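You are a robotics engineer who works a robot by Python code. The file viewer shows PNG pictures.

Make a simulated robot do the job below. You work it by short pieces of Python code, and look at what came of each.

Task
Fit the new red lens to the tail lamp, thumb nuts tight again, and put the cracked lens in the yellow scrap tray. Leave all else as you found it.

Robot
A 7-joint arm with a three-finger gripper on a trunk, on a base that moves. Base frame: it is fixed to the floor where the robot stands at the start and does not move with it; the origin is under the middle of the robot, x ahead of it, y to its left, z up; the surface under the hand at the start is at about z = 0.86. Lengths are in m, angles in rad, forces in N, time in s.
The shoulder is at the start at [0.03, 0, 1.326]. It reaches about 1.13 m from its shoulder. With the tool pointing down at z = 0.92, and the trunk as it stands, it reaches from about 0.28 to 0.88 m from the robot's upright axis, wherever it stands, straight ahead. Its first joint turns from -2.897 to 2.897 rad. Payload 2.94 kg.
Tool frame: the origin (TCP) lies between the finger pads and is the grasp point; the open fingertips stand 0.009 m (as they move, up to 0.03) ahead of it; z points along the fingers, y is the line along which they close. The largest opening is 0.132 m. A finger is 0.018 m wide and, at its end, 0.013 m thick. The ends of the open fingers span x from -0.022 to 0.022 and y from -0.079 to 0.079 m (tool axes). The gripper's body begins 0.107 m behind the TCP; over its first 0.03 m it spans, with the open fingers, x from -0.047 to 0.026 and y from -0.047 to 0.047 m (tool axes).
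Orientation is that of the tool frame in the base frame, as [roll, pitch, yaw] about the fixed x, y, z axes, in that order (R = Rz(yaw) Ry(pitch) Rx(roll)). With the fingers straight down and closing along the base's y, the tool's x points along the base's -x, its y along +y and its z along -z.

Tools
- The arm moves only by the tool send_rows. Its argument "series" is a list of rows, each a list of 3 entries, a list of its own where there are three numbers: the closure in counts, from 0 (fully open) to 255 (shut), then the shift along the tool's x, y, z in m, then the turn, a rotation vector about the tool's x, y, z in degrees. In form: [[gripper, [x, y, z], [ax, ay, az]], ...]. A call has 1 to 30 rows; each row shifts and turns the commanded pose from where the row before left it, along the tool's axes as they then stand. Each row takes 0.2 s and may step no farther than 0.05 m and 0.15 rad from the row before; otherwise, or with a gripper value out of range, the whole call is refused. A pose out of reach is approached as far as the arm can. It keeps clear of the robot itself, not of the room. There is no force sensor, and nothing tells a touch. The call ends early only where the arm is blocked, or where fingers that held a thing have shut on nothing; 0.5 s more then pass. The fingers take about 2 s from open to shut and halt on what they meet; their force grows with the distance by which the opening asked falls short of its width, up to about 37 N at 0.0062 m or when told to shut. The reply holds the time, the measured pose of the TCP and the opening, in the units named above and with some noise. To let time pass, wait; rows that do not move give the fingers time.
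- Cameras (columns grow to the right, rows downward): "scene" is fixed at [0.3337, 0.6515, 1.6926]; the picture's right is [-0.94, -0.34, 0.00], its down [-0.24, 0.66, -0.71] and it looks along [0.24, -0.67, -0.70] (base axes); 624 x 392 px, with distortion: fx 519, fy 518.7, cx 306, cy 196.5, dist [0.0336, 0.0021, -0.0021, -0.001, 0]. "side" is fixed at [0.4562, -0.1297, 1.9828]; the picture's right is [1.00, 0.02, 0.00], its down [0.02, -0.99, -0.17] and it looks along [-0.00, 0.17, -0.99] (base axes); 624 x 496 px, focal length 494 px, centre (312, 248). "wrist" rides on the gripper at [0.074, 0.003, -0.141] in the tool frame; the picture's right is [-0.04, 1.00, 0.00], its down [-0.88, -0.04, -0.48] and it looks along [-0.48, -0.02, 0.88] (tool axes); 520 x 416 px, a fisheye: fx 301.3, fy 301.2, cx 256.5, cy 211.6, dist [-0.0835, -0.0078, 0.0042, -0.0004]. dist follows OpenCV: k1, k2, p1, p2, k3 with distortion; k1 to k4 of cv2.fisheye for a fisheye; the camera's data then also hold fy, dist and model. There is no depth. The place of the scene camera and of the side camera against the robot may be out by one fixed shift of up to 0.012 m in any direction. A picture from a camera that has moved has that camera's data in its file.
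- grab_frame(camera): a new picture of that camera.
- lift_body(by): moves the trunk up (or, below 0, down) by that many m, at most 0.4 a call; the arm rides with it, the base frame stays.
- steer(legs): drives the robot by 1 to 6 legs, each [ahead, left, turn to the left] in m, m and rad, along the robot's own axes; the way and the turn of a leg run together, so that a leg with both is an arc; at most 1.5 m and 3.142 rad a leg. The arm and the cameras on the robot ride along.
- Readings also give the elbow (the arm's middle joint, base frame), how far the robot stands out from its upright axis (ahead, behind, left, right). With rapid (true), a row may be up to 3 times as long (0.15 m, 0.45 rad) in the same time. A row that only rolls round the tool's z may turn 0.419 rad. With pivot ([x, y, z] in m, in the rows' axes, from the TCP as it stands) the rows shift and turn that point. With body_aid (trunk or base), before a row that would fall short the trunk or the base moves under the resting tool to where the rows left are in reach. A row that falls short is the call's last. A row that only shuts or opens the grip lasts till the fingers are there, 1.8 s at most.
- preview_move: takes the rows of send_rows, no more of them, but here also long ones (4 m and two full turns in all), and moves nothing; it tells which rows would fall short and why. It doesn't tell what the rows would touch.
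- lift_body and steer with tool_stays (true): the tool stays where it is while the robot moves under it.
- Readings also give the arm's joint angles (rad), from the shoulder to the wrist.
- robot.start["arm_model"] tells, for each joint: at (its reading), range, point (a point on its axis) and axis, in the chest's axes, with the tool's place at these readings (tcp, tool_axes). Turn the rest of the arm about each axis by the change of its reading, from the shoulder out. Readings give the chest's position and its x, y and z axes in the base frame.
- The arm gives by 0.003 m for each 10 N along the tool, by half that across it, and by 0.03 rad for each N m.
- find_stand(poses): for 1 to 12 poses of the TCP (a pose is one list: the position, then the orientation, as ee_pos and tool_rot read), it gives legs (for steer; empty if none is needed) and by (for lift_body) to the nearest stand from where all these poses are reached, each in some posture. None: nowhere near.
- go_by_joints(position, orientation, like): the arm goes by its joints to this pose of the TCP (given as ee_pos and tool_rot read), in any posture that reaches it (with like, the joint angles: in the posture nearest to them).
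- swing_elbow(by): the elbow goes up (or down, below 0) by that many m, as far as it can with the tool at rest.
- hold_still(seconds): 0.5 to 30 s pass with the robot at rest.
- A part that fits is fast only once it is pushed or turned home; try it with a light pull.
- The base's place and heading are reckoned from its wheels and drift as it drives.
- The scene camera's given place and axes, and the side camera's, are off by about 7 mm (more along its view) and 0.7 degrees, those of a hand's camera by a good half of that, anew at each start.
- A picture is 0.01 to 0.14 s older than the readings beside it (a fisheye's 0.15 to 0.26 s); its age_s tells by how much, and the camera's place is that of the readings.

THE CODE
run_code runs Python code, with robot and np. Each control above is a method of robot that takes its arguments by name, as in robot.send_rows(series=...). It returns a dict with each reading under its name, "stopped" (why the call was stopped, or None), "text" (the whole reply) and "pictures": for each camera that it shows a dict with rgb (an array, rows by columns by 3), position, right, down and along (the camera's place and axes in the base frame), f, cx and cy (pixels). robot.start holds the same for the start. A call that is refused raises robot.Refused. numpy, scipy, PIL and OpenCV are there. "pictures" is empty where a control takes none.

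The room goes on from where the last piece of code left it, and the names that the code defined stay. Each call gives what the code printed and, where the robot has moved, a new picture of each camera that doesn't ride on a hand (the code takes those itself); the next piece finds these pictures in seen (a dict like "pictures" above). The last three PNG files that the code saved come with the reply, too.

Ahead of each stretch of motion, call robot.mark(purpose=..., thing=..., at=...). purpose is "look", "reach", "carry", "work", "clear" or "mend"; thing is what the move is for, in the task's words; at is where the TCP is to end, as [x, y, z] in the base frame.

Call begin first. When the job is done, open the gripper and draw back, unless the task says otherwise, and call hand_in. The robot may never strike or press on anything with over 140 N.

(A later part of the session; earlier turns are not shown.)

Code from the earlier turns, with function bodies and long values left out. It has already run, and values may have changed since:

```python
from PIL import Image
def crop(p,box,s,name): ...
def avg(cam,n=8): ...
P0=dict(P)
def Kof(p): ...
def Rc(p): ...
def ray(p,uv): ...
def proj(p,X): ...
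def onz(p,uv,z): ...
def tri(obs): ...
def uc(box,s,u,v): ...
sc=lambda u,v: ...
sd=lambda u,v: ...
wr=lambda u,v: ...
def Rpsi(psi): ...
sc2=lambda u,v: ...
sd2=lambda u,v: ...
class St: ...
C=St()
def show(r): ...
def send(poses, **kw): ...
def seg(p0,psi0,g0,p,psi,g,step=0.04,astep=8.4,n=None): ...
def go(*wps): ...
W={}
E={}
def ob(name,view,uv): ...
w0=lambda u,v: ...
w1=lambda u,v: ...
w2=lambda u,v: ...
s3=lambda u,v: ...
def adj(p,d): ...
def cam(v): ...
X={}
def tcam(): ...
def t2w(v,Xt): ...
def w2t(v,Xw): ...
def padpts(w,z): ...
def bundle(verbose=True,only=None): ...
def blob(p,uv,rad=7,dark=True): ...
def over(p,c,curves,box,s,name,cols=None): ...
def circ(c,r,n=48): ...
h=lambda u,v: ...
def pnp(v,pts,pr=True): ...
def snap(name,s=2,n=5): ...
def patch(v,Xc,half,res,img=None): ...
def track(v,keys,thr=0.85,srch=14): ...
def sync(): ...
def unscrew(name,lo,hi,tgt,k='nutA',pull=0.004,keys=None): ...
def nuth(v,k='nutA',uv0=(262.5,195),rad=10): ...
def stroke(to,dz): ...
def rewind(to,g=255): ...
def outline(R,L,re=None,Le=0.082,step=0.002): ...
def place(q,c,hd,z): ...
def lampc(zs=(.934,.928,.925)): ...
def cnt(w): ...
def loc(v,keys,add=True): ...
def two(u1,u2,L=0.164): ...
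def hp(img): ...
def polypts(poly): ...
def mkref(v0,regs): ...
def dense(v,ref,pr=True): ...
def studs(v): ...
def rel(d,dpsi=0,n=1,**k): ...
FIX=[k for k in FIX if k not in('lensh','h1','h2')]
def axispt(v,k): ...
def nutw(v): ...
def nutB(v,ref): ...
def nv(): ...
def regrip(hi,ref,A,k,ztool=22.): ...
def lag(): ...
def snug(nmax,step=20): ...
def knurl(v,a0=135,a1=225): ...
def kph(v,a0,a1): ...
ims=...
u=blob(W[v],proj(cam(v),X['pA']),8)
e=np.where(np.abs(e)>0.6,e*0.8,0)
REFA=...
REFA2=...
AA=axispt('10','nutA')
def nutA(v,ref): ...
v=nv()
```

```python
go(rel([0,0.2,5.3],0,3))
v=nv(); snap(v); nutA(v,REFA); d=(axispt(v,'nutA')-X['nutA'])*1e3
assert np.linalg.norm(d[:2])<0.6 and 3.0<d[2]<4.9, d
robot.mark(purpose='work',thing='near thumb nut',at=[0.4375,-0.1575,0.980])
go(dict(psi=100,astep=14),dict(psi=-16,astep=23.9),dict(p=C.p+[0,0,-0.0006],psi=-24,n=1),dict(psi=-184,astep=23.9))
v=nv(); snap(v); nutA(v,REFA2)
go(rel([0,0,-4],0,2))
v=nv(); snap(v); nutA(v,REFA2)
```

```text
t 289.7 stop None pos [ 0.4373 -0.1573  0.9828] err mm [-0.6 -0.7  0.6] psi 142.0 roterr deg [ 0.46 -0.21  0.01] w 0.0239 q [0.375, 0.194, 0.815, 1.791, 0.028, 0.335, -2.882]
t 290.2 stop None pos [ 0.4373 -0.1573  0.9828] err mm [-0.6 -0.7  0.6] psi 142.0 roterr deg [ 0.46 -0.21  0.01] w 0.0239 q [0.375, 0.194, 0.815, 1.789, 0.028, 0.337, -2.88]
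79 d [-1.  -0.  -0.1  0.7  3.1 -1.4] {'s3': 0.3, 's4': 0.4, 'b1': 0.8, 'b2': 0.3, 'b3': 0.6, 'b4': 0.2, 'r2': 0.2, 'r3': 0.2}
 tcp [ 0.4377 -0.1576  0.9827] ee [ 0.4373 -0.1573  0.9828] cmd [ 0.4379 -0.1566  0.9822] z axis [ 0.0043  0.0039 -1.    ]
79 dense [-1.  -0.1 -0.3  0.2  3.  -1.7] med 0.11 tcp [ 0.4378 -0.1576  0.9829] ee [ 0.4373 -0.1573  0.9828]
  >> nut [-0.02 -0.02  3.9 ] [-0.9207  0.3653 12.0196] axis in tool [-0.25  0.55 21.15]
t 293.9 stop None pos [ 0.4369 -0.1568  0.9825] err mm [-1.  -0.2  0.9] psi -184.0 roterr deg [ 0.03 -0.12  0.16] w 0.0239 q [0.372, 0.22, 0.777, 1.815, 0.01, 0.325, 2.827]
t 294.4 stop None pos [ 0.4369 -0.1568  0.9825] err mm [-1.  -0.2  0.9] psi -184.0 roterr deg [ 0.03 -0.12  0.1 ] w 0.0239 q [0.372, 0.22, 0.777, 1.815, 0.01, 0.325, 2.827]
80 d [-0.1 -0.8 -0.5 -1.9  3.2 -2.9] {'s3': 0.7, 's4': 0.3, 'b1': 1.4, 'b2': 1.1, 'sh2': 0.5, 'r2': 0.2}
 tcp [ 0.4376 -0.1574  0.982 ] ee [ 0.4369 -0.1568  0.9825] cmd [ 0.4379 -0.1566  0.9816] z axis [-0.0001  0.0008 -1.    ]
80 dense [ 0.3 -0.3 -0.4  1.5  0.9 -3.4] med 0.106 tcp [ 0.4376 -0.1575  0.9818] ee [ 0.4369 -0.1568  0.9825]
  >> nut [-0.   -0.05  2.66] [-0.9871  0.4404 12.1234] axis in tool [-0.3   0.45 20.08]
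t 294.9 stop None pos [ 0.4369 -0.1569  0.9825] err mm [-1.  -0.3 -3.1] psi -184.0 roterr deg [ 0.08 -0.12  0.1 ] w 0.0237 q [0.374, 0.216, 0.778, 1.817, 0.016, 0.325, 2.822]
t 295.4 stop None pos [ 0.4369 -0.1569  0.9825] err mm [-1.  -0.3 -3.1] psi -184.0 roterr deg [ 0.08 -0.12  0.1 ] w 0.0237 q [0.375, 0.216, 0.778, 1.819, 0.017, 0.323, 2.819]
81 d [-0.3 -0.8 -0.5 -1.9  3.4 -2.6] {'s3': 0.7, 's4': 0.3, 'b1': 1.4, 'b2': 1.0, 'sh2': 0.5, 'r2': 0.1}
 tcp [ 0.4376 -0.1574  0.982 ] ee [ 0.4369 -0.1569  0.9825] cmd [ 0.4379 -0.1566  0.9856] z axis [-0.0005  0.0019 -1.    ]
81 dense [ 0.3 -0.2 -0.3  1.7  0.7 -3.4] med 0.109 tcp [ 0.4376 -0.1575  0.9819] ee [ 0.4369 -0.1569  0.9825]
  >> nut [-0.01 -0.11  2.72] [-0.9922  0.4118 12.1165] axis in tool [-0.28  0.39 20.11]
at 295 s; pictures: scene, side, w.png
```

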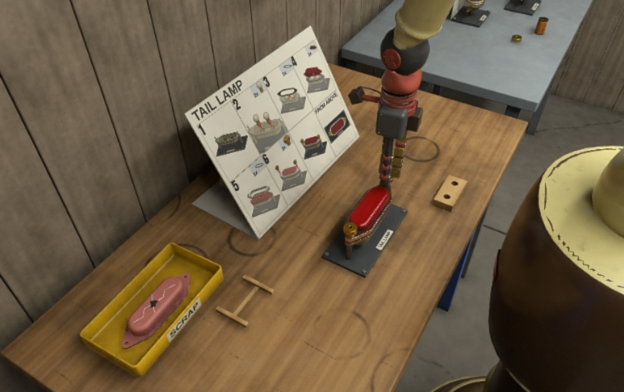

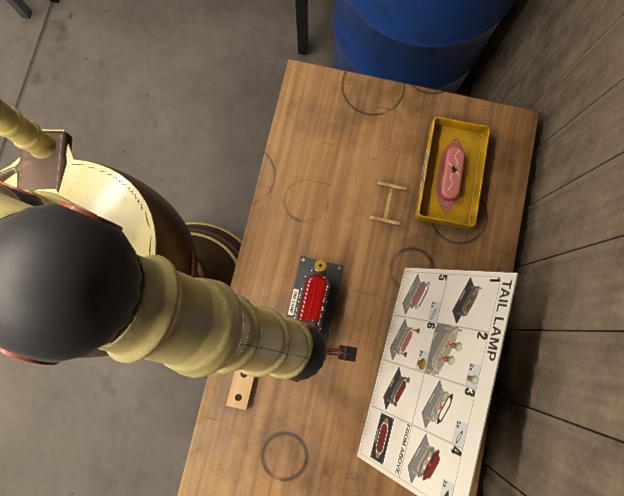

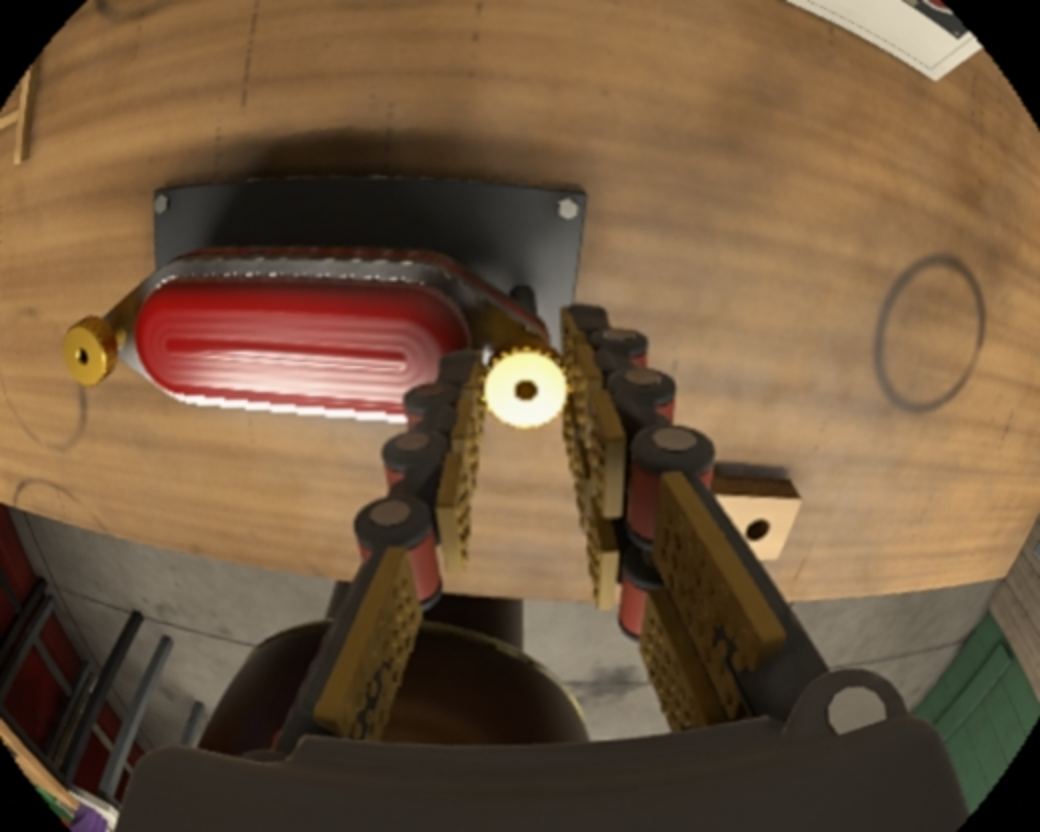

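```python
def regrip(hi,ref,A,k,ztool=22.,dz=0.):
    if dz: go(dict(g=192,n=1),dict(p=C.p+[0,0,dz],psi=C.psi+8,n=1),dict(psi=hi,astep=23.9))
    else: go(dict(g=192,n=1),dict(psi=hi,astep=23.9))
    v=nv(); snap(v); pnp(v,track(v,FIX),False); dense(v,ref)
    e=w2t(v,axispt(v,k))*1e3-[-0.2,0.35,ztool]; print('  offset',e)
    assert np.abs(e).max()<6
    e=np.where(np.abs(e)>0.9,e*0.8,0)
    if np.any(e): go(rel(e),dict(g=255,n=1))
    else: go(dict(g=255,n=1))
for i in range(3):
    regrip(142,REFA,AA,'nutA',22.,-0.0015 if i==0 else 0); stroke(-184,-0.0007); v=nv(); snap(v); nutA(v,REFA2)
```

```text
t 299.5 stop None pos [ 0.4371 -0.1557  0.9836] err mm [-0.8  0.9 -0.5] psi 142.0 roterr deg [ 0.35 -0.35  0.3 ] w 0.0328 q [0.375, 0.197, 0.805, 1.801, 0.026, 0.332, -2.882]
t 300.0 stop None pos [ 0.4378 -0.1564  0.9846] err mm [-0.1  0.2  0.5] psi 142.0 roterr deg [ 0.32 -0.39 -0.1 ] w 0.0328 q [0.375, 0.197, 0.803, 1.801, 0.028, 0.332, -2.878]
82 dense [-1.7 -0.8  0.3  1.4  5.8 -2.9] med 0.116 tcp [ 0.4379 -0.1572  0.9842] ee [ 0.4378 -0.1564  0.9846]
  offset [0.0948 0.5159 0.7611]
t 301.0 stop None pos [ 0.4371 -0.1574  0.9845] err mm [-0.8 -0.8  0.4] psi 142.0 roterr deg [ 0.39 -0.3  -0.1 ] w 0.0237 q [0.375, 0.197, 0.803, 1.801, 0.026, 0.335, -2.875]
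t 304.7 stop None pos [ 0.4377 -0.157   0.9842] err mm [-0.2 -0.4  0.8] psi -184.0 roterr deg [ 0.03 -0.12 -0.3 ] w 0.0237 q [0.37, 0.225, 0.764, 1.824, 0.005, 0.323, 2.84]
t 305.2 stop None pos [ 0.4377 -0.157   0.9842] err mm [-0.2 -0.4  0.8] psi -184.0 roterr deg [ 0.03 -0.12 -0.3 ] w 0.0237 q [0.37, 0.225, 0.764, 1.824, 0.007, 0.323, 2.84]
83 d [-1.2 -0.6  1.  -2.3  3.  -1.5] {'s3': 0.8, 's4': 0.5, 'b1': 0.9, 'b2': 0.5, 'sh2': 0.3, 'r2': 0.1}
 tcp [ 0.4374 -0.1577  0.9837] ee [ 0.4377 -0.157   0.9842] cmd [ 0.4379 -0.1566  0.9834] z axis [ 0.0007  0.0001 -1.    ]
83 dense [-1.1  0.   1.3  1.7  1.2 -1.7] med 0.111 tcp [ 0.4372 -0.1574  0.9834] ee [ 0.4377 -0.157   0.9842]
  >> nut [-0.01 -0.19  2.02] [ 0.3662  0.4368 12.021 ] axis in tool [ 0.03  0.42 21.68]
t 309.3 stop None pos [ 0.4364 -0.1576  0.9826] err mm [-1.5 -1.  -0.8] psi 142.0 roterr deg [ 0.15 -0.05  0.3 ] w 0.0329 q [0.372, 0.202, 0.798, 1.805, 0.012, 0.33, -2.869]
t 309.8 stop None pos [ 0.4366 -0.1579  0.9825] err mm [-1.3 -1.3 -0.9] psi 142.0 roterr deg [ 0.2  -0.08  0.18] w 0.0329 q [0.374, 0.204, 0.798, 1.805, 0.014, 0.33, -2.868]
84 dense [-0.3 -0.2  1.   1.8  7.1 -3.9] med 0.11 tcp [ 0.437  -0.157   0.9828] ee [ 0.4366 -0.1579  0.9825]
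  offset [ 0.8815 -0.1387  0.4332]
t 310.9 stop None pos [ 0.4369 -0.1579  0.9829] err mm [-1.  -1.3 -0.5] psi 142.0 roterr deg [0.14 0.03 0.18] w 0.0242 q [0.372, 0.204, 0.798, 1.803, 0.01, 0.333, -2.862]
t 314.3 stop None pos [ 0.4366 -0.1581  0.9821] err mm [-1.3 -1.5 -0.6] psi -184.0 roterr deg [-0.03  0.    0.1 ] w 0.0242 q [0.37, 0.222, 0.775, 1.817, 0.003, 0.325, 2.836]
t 314.8 stop None pos [ 0.4366 -0.1581  0.9821] err mm [-1.3 -1.5 -0.6] psi -184.0 roterr deg [-0.03  0.    0.1 ] w 0.0242 q [0.37, 0.222, 0.775, 1.817, 0.003, 0.326, 2.834]
85 d [-0.8 -1.3 -1.  -1.6  2.6 -1.7] {'s3': 0.9, 's4': 0.6, 'b1': 1.1, 'b2': 0.9, 'sh2': 0.3, 'r2': 0.2}
 tcp [ 0.437  -0.1574  0.9824] ee [ 0.4366 -0.1581  0.9821] cmd [ 0.4379 -0.1566  0.9827] z axis [-0.0019 -0.0008 -1.    ]
85 dense [-0.4 -0.9 -0.8  1.8  0.4 -1.9] med 0.109 tcp [ 0.4369 -0.1574  0.9821] ee [ 0.4366 -0.1581  0.9821]
  >> nut [-0.01 -0.16  1.02] [ 0.5751  0.3867 11.9687] axis in tool [ 0.37  0.39 20.38]
t 318.9 stop None pos [ 0.4381 -0.1565  0.9825] err mm [ 0.2  0.1 -0.2] psi 142.0 roterr deg [ 0.14 -0.25  0.53] w 0.0332 q [0.37, 0.199, 0.81, 1.794, 0.009, 0.332, -2.866]
t 319.4 stop None pos [ 0.4379 -0.1565  0.9827] err mm [-0.   0.1  0. ] psi 142.0 roterr deg [-0.01 -0.35  0.19] w 0.0332 q [0.37, 0.199, 0.81, 1.794, 0.01, 0.33, -2.861]
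86 dense [-1.1  0.1 -0.1  0.5  5.2 -3.1] med 0.118 tcp [ 0.4382 -0.1566  0.982 ] ee [ 0.4379 -0.1565  0.9827]
  offset [0.1623 1.0687 0.0866]
t 320.5 stop None pos [ 0.4375 -0.1571  0.9828] err mm [0.1 0.2 0.1] psi 142.0 roterr deg [ 0.06 -0.26  0.24] w 0.0239 q [0.374, 0.197, 0.81, 1.796, 0.012, 0.33, -2.866]
t 323.9 stop None pos [ 0.4364 -0.1584  0.9824] err mm [-1.  -1.1  0.4] psi -184.0 roterr deg [ 0.08 -0.23  0.22] w 0.0239 q [0.374, 0.216, 0.784, 1.815, 0.014, 0.318, 2.82]
t 324.4 stop None pos [ 0.4364 -0.1584  0.9824] err mm [-1.  -1.1  0.4] psi -184.0 roterr deg [ 0.07 -0.29  0.28] w 0.0239 q [0.374, 0.216, 0.784, 1.813, 0.012, 0.319, 2.819]
87 d [-1.3 -1.3 -0.6 -2.   1.6  0.6] {'s3': 0.7, 's4': 0.3, 'b1': 1.1, 'b2': 1.6, 'sh2': 0.4, 'r2': 0.1}
 tcp [ 0.4369 -0.1576  0.981 ] ee [ 0.4364 -0.1584  0.9824] cmd [ 0.4374 -0.1573  0.982 ] z axis [ 0.0051 -0.0001 -1.    ]
87 dense [-1.1 -1.4 -0.7 -0.6 -0.3  0.7] med 0.107 tcp [ 0.4373 -0.1576  0.981 ] ee [ 0.4364 -0.1584  0.9824]
  >> nut [-0.01 -0.08  0.38] [-0.1808  0.2749 12.126 ] axis in tool [-0.06  0.28 19.21]
at 324 s; pictures: scene, side, w.png
```

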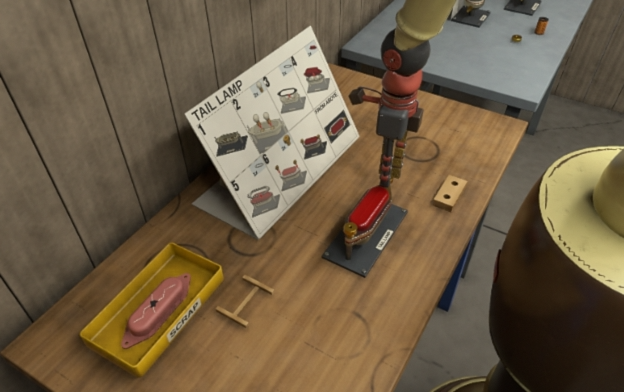

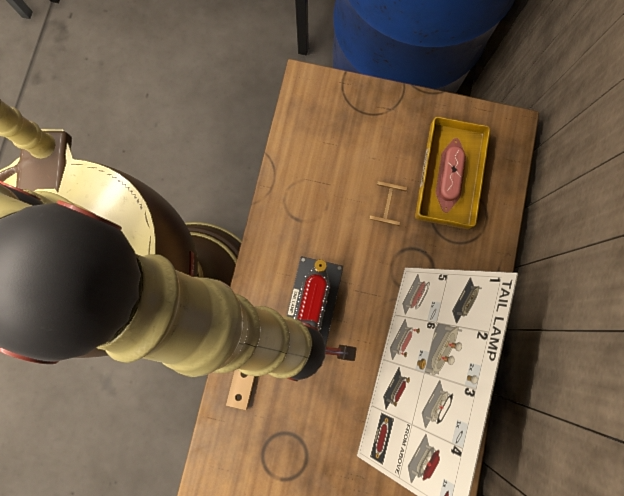

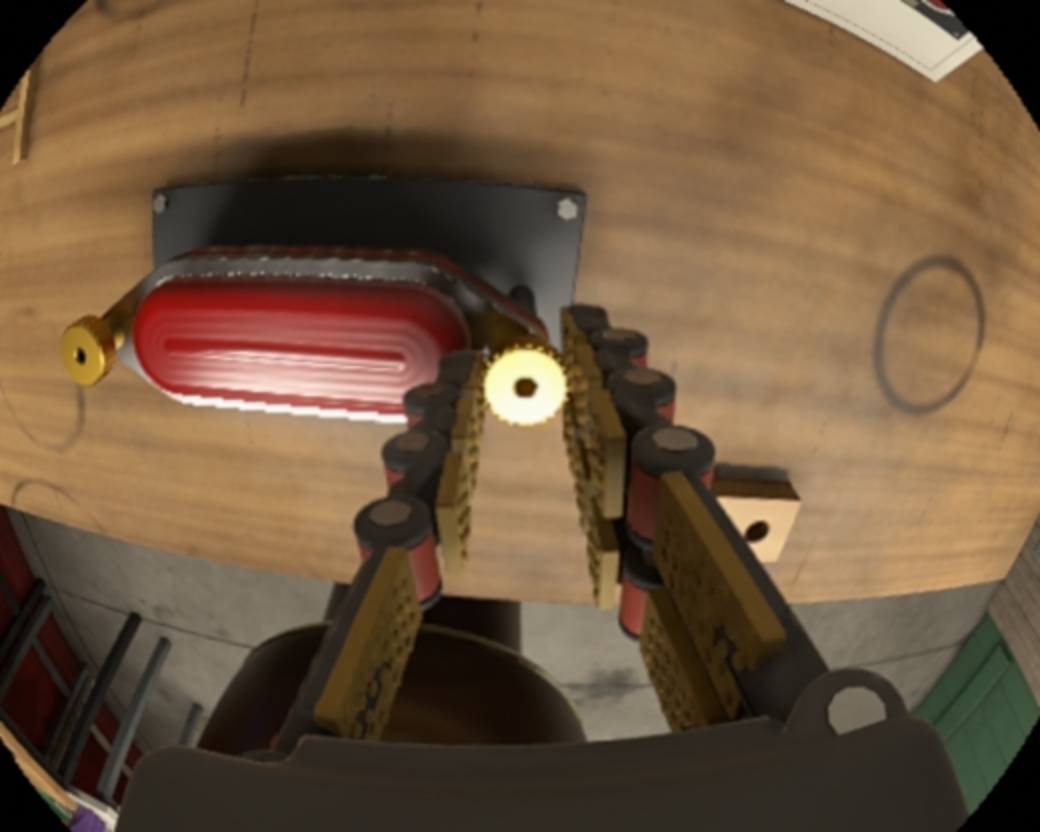

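```python
go(dict(g=192,n=1),dict(p=C.p+[0,0,-0.0008],psi=C.psi+8,n=1),dict(psi=56,astep=23.9),dict(n=1),dict(g=255,n=1))
go(dict(psi=-104,astep=18))
ph=[];ims=[]
for i in range(5):
    if i: go(dict(psi=C.psi-20,n=2))
    v=nv(); snap(v); k=[kph(v,125,185),kph(v,135,205),kph(v,175,235)]; ph.append(k[1][1]); print('   ',v,C.psi,k,C.r['width'],blob(W[v],(262.5,194),8))
    ims.append(np.array(Image.fromarray(W[v]['rgb']).crop((238,165,288,220)).resize((400,440),Image.BICUBIC)))
    if i>=2 and all(abs((x-120+180)%360-180)<35 for x in np.diff(ph)[-2:]): break
while len(ims)%3: ims.append(ims[0]*0)
Image.fromarray(np.vstack([np.hstack(ims[i:i+3]) for i in range(0,len(ims),3)])).save('a.png')
```

```text
t 329.0 stop None pos [ 0.4384 -0.1584  0.9808] err mm [ 1.  -1.1 -0.4] psi 56.0 roterr deg [ 0.14 -0.2   0.47] w 0.0239 q [0.374, 0.204, 0.808, 1.798, 0.01, 0.326, -1.37]
t 331.4 stop None pos [ 0.4368 -0.1567  0.9803] err mm [-0.6  0.6 -0.9] psi -104.0 roterr deg [ 0.42 -0.2   0.43] w 0.0239 q [0.377, 0.215, 0.794, 1.805, 0.026, 0.325, 1.401]
t 331.9 stop None pos [ 0.4368 -0.1567  0.9803] err mm [-0.6  0.6 -0.9] psi -104.0 roterr deg [ 0.42 -0.2   0.37] w 0.0239 q [0.377, 0.215, 0.794, 1.805, 0.028, 0.325, 1.403]
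    88 -104.0 [(0.041, -153.0), (0.015, 176.0), (0.071, -100.0)] 0.0239 [261.8668 194.2622]
t 332.9 stop None pos [ 0.4369 -0.1567  0.9802] err mm [-0.5  0.6 -1. ] psi -124.0 roterr deg [0.15 0.01 0.49] w 0.0236 q [0.374, 0.218, 0.789, 1.805, 0.009, 0.328, 1.773]
t 333.4 stop None pos [ 0.4369 -0.1567  0.9802] err mm [-0.5  0.6 -1. ] psi -124.0 roterr deg [0.15 0.01 0.49] w 0.0236 q [0.374, 0.22, 0.789, 1.805, 0.009, 0.328, 1.775]
    89 -124.0 [(0.029, -108.0), (0.062, 74.0), (0.115, 33.0)] 0.0236 [262.157  194.1236]
t 334.2 stop None pos [ 0.4375 -0.1568  0.9798] err mm [ 0.1  0.5 -1.4] psi -144.0 roterr deg [ 0.44 -0.25  1.13] w 0.024 q [0.377, 0.218, 0.787, 1.808, 0.03, 0.323, 2.087]
t 334.7 stop None pos [ 0.4375 -0.1568  0.9798] err mm [ 0.1  0.5 -1.4] psi -144.0 roterr deg [ 0.36 -0.23  0.9 ] w 0.024 q [0.377, 0.218, 0.787, 1.808, 0.03, 0.323, 2.093]
    90 -144.0 [(0.188, -133.0), (0.167, -126.0), (0.129, -80.0)] 0.024 [262.5114 195.5601]
t 335.5 stop None pos [ 0.4371 -0.1572  0.9802] err mm [-0.3  0.1 -1. ] psi -164.0 roterr deg [ 0.1  -0.21  0.62] w 0.0236 q [0.375, 0.22, 0.784, 1.813, 0.016, 0.318, 2.461]
t 336.0 stop None pos [ 0.4371 -0.1572  0.9802] err mm [-0.3  0.1 -1. ] psi -164.0 roterr deg [ 0.15 -0.19  0.5 ] w 0.0236 q [0.375, 0.22, 0.784, 1.812, 0.016, 0.319, 2.464]
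    91 -164.0 [(0.15, -12.0), (0.137, 9.0), (0.209, 7.0)] 0.0236 [262.3804 193.9877]
t 336.8 stop None pos [ 0.4376 -0.1572  0.9803] err mm [ 0.2  0.1 -0.9] psi -184.0 roterr deg [ 0.3  -0.36  0.51] w 0.0241 q [0.375, 0.22, 0.782, 1.813, 0.023, 0.319, 2.806]
t 337.3 stop None pos [ 0.4376 -0.1572  0.9803] err mm [ 0.2  0.1 -0.9] psi -184.0 roterr deg [ 0.3  -0.25  0.39] w 0.0241 q [0.375, 0.222, 0.782, 1.813, 0.023, 0.319, 2.808]
    92 -184.0 [(0.14, 76.0), (0.149, 70.0), (0.152, 86.0)] 0.0241 [262.5086 194.646 ]
at 337 s; pictures: scene, side, w.png, a.png
```

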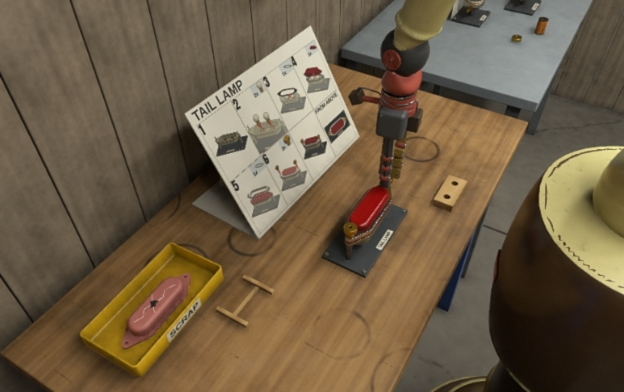

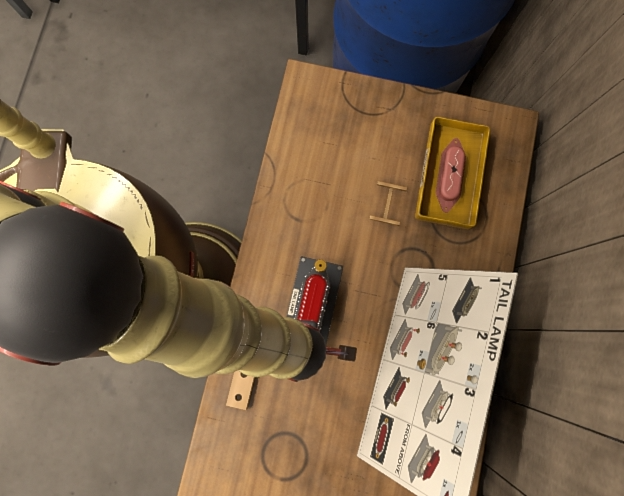

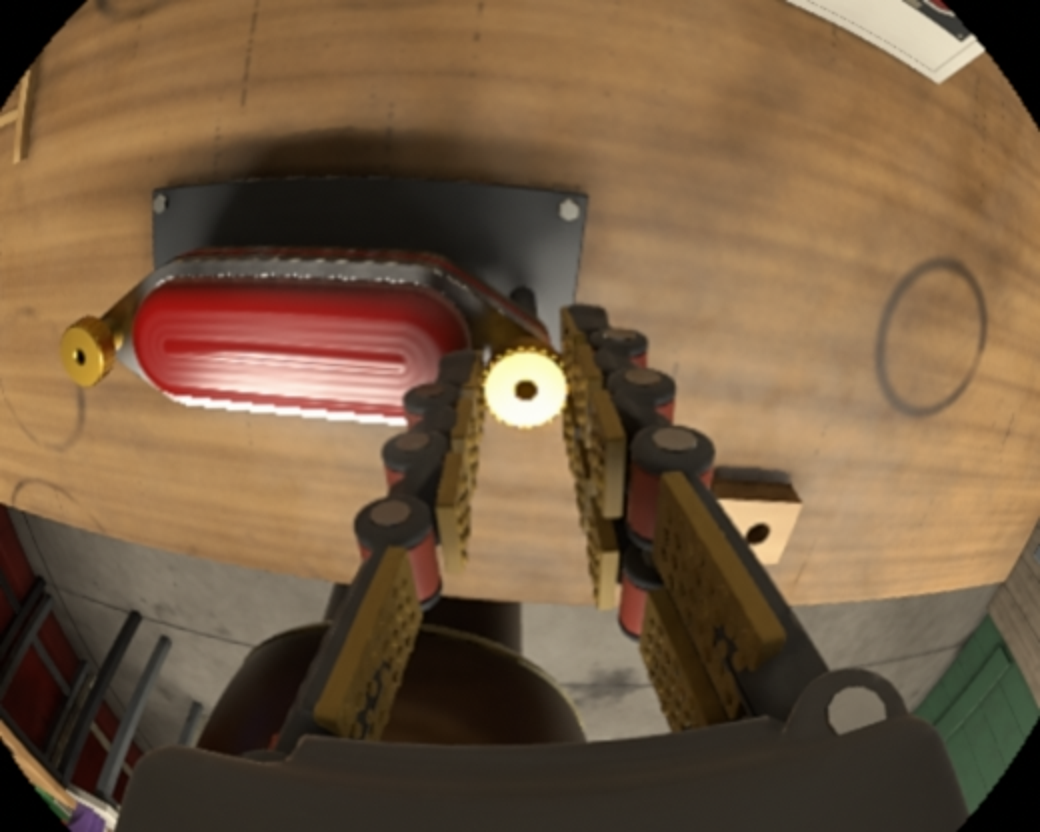

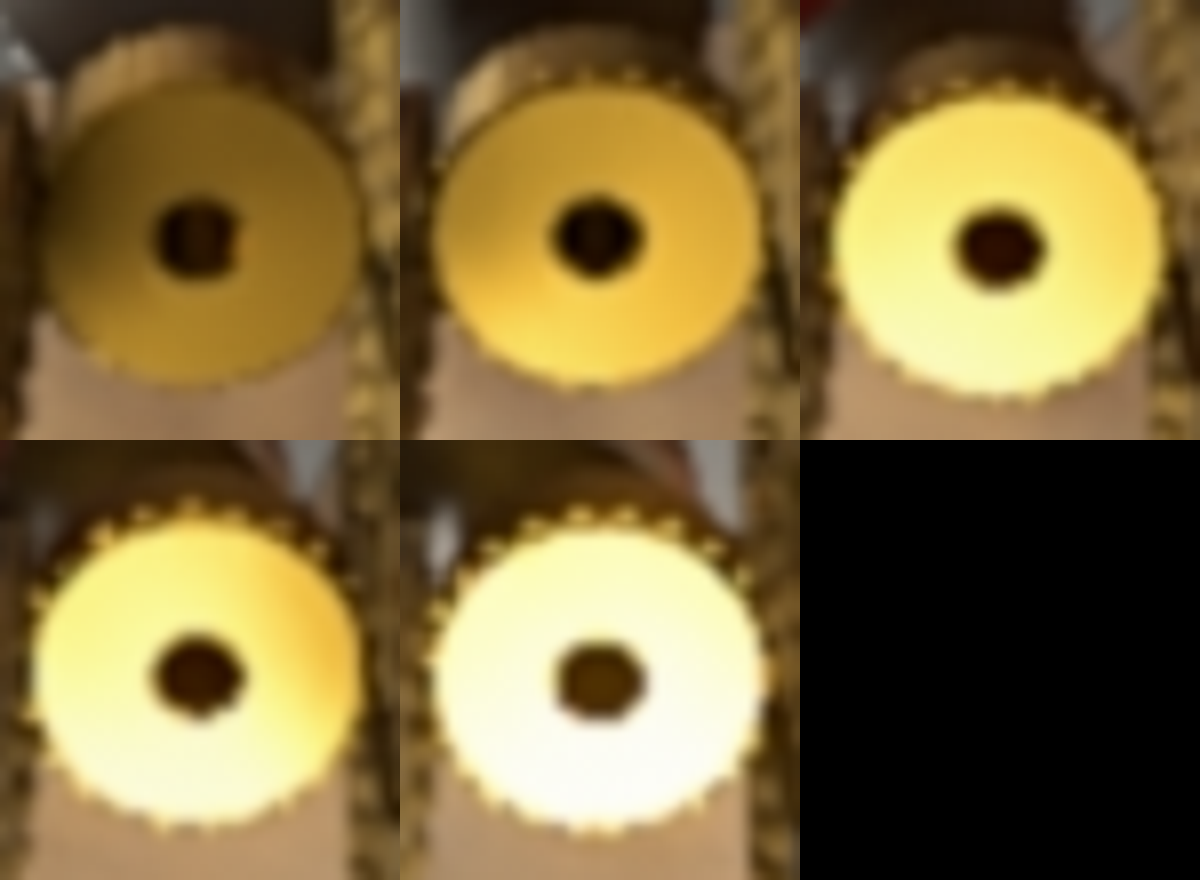

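```python
nutA(v,REFA2); d=(axispt(v,'nutA')-X['nutA'])*1e3
assert d[2]<0.45
robot.mark(purpose='clear',thing='near thumb nut',at=[0.35,-0.33,1.10])
go(dict(g=185,n=1),dict(p=C.p+[0,0,0.03],psi=-176,g=170,n=1),dict(p=[0.415,-0.20,1.06],psi=-160,g=100,n=2),dict(p=[0.35,-0.33,1.10],psi=-120,g=0,n=5))
snap('end')
E['end']={c:avg(c,10) for c in('scene','side')}
for c,box,s,nm in[('scene',(315,160,420,280),6,'a.png'),('side',(270,245,355,365),7,'b.png')]:
    Image.fromarray(np.hstack([np.array(Image.fromarray(q['rgb']).crop(box).resize(((box[2]-box[0])*s,(box[3]-box[1])*s),Image.BICUBIC)) for q in(P0[c],E['end'][c])])).save(nm)
df=np.abs(P0['side']['rgb'].astype(float)-E['end']['side']['rgb']*(P0['side']['rgb'][:200,300:].mean()/E['end']['side']['rgb'][:200,300:].mean()))
crop(np.clip(df*3,0,255).astype(np.uint8),(180,40,560,496),2,'c.png')
```

```text
92 d [-0.6 -1.6  0.  -1.5  2.6 -2.6] {'s3': 0.6, 's4': 0.6, 'b1': 0.9, 'sh2': 0.3, 'r2': 0.1}
 tcp [ 0.4376 -0.1579  0.9799] ee [ 0.4376 -0.1572  0.9803] cmd [ 0.4374 -0.1573  0.9812] z axis [ 0.003   0.0036 -1.    ]
92 dense [-0.6 -1.5  0.1  0.4  0.4 -1.7] med 0.112 tcp [ 0.4378 -0.1576  0.9798] ee [ 0.4376 -0.1572  0.9803]
  >> nut [-0.01 -0.08  0.02] [-0.9765  0.3708 12.1748] axis in tool [-0.54  0.39 18.04]
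t 340.9 stop None pos [ 0.3479 -0.3303  1.0989] err mm [-2.1 -0.3 -1.1] psi -120.0 roterr deg [ 0.39 -0.12  0.05] w 0.1318 q [0.81, 0.066, 0.646, 1.843, 0.009, 0.586, 1.276]
t 341.4 stop None pos [ 0.3482 -0.3297  1.0987] err mm [-1.8  0.3 -1.3] psi -120.0 roterr deg [ 0.39 -0.12  0.05] w 0.1318 q [0.81, 0.066, 0.648, 1.843, 0.01, 0.585, 1.276]
at 341 s; pictures: scene, side, a.png, b.png, c.png
```

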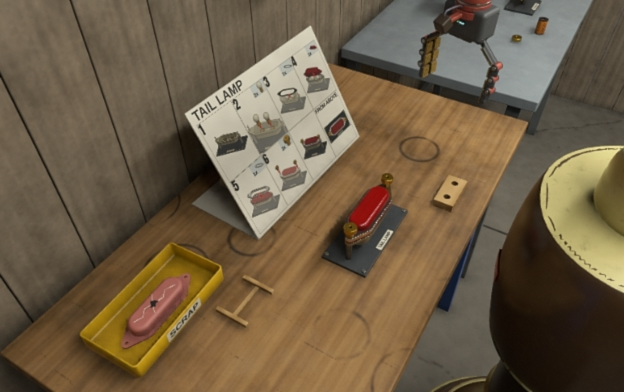

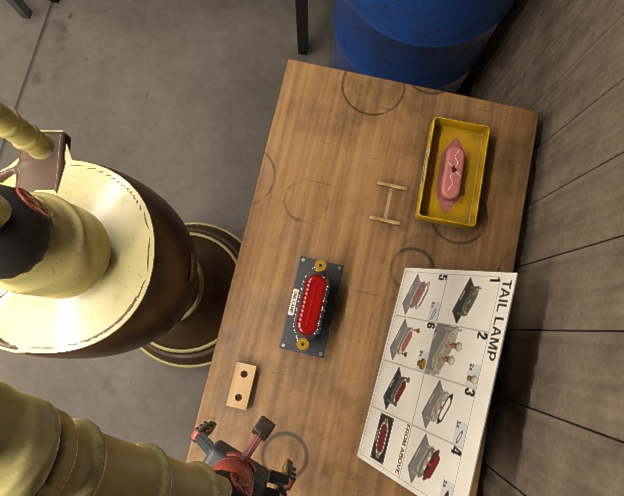

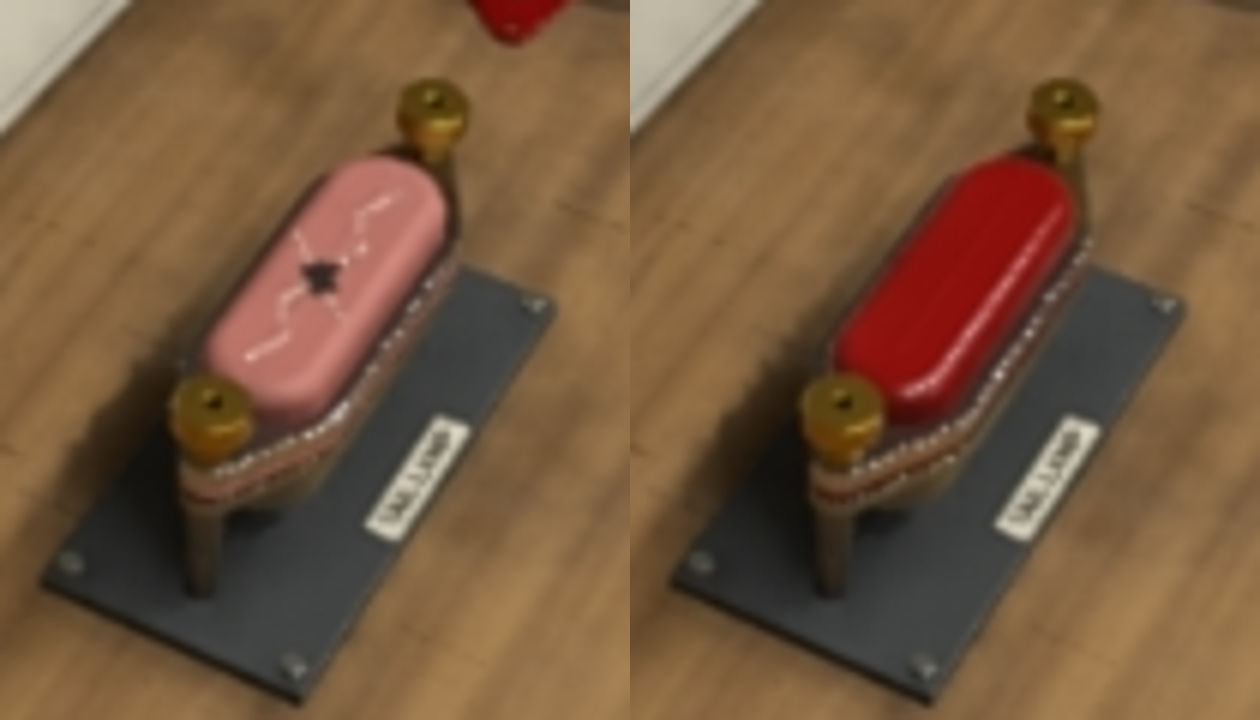

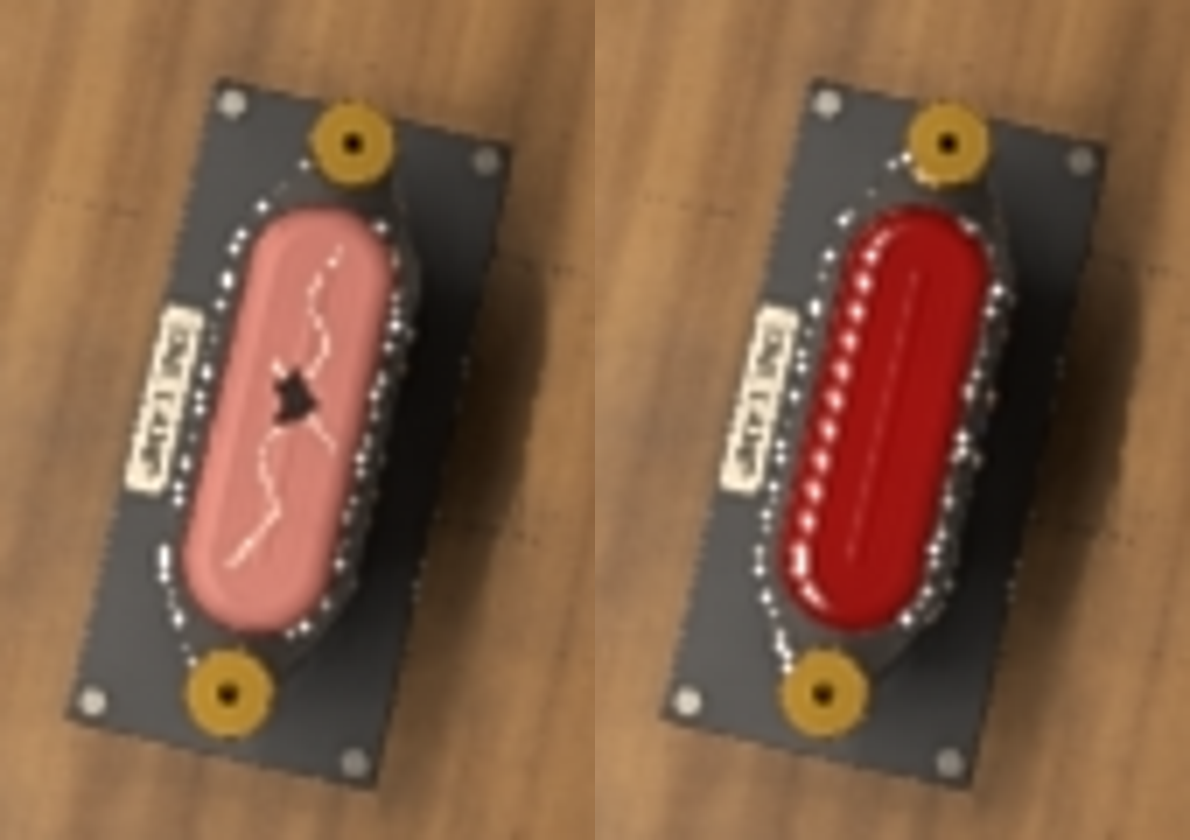

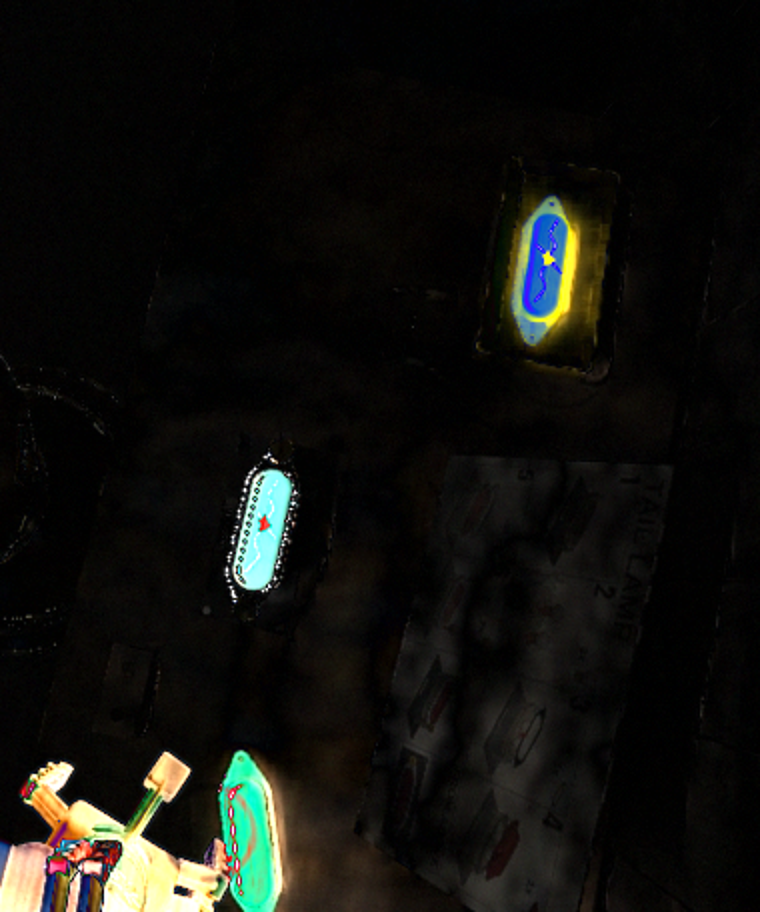

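Request:
hand_in()

```text
Handed in.
```

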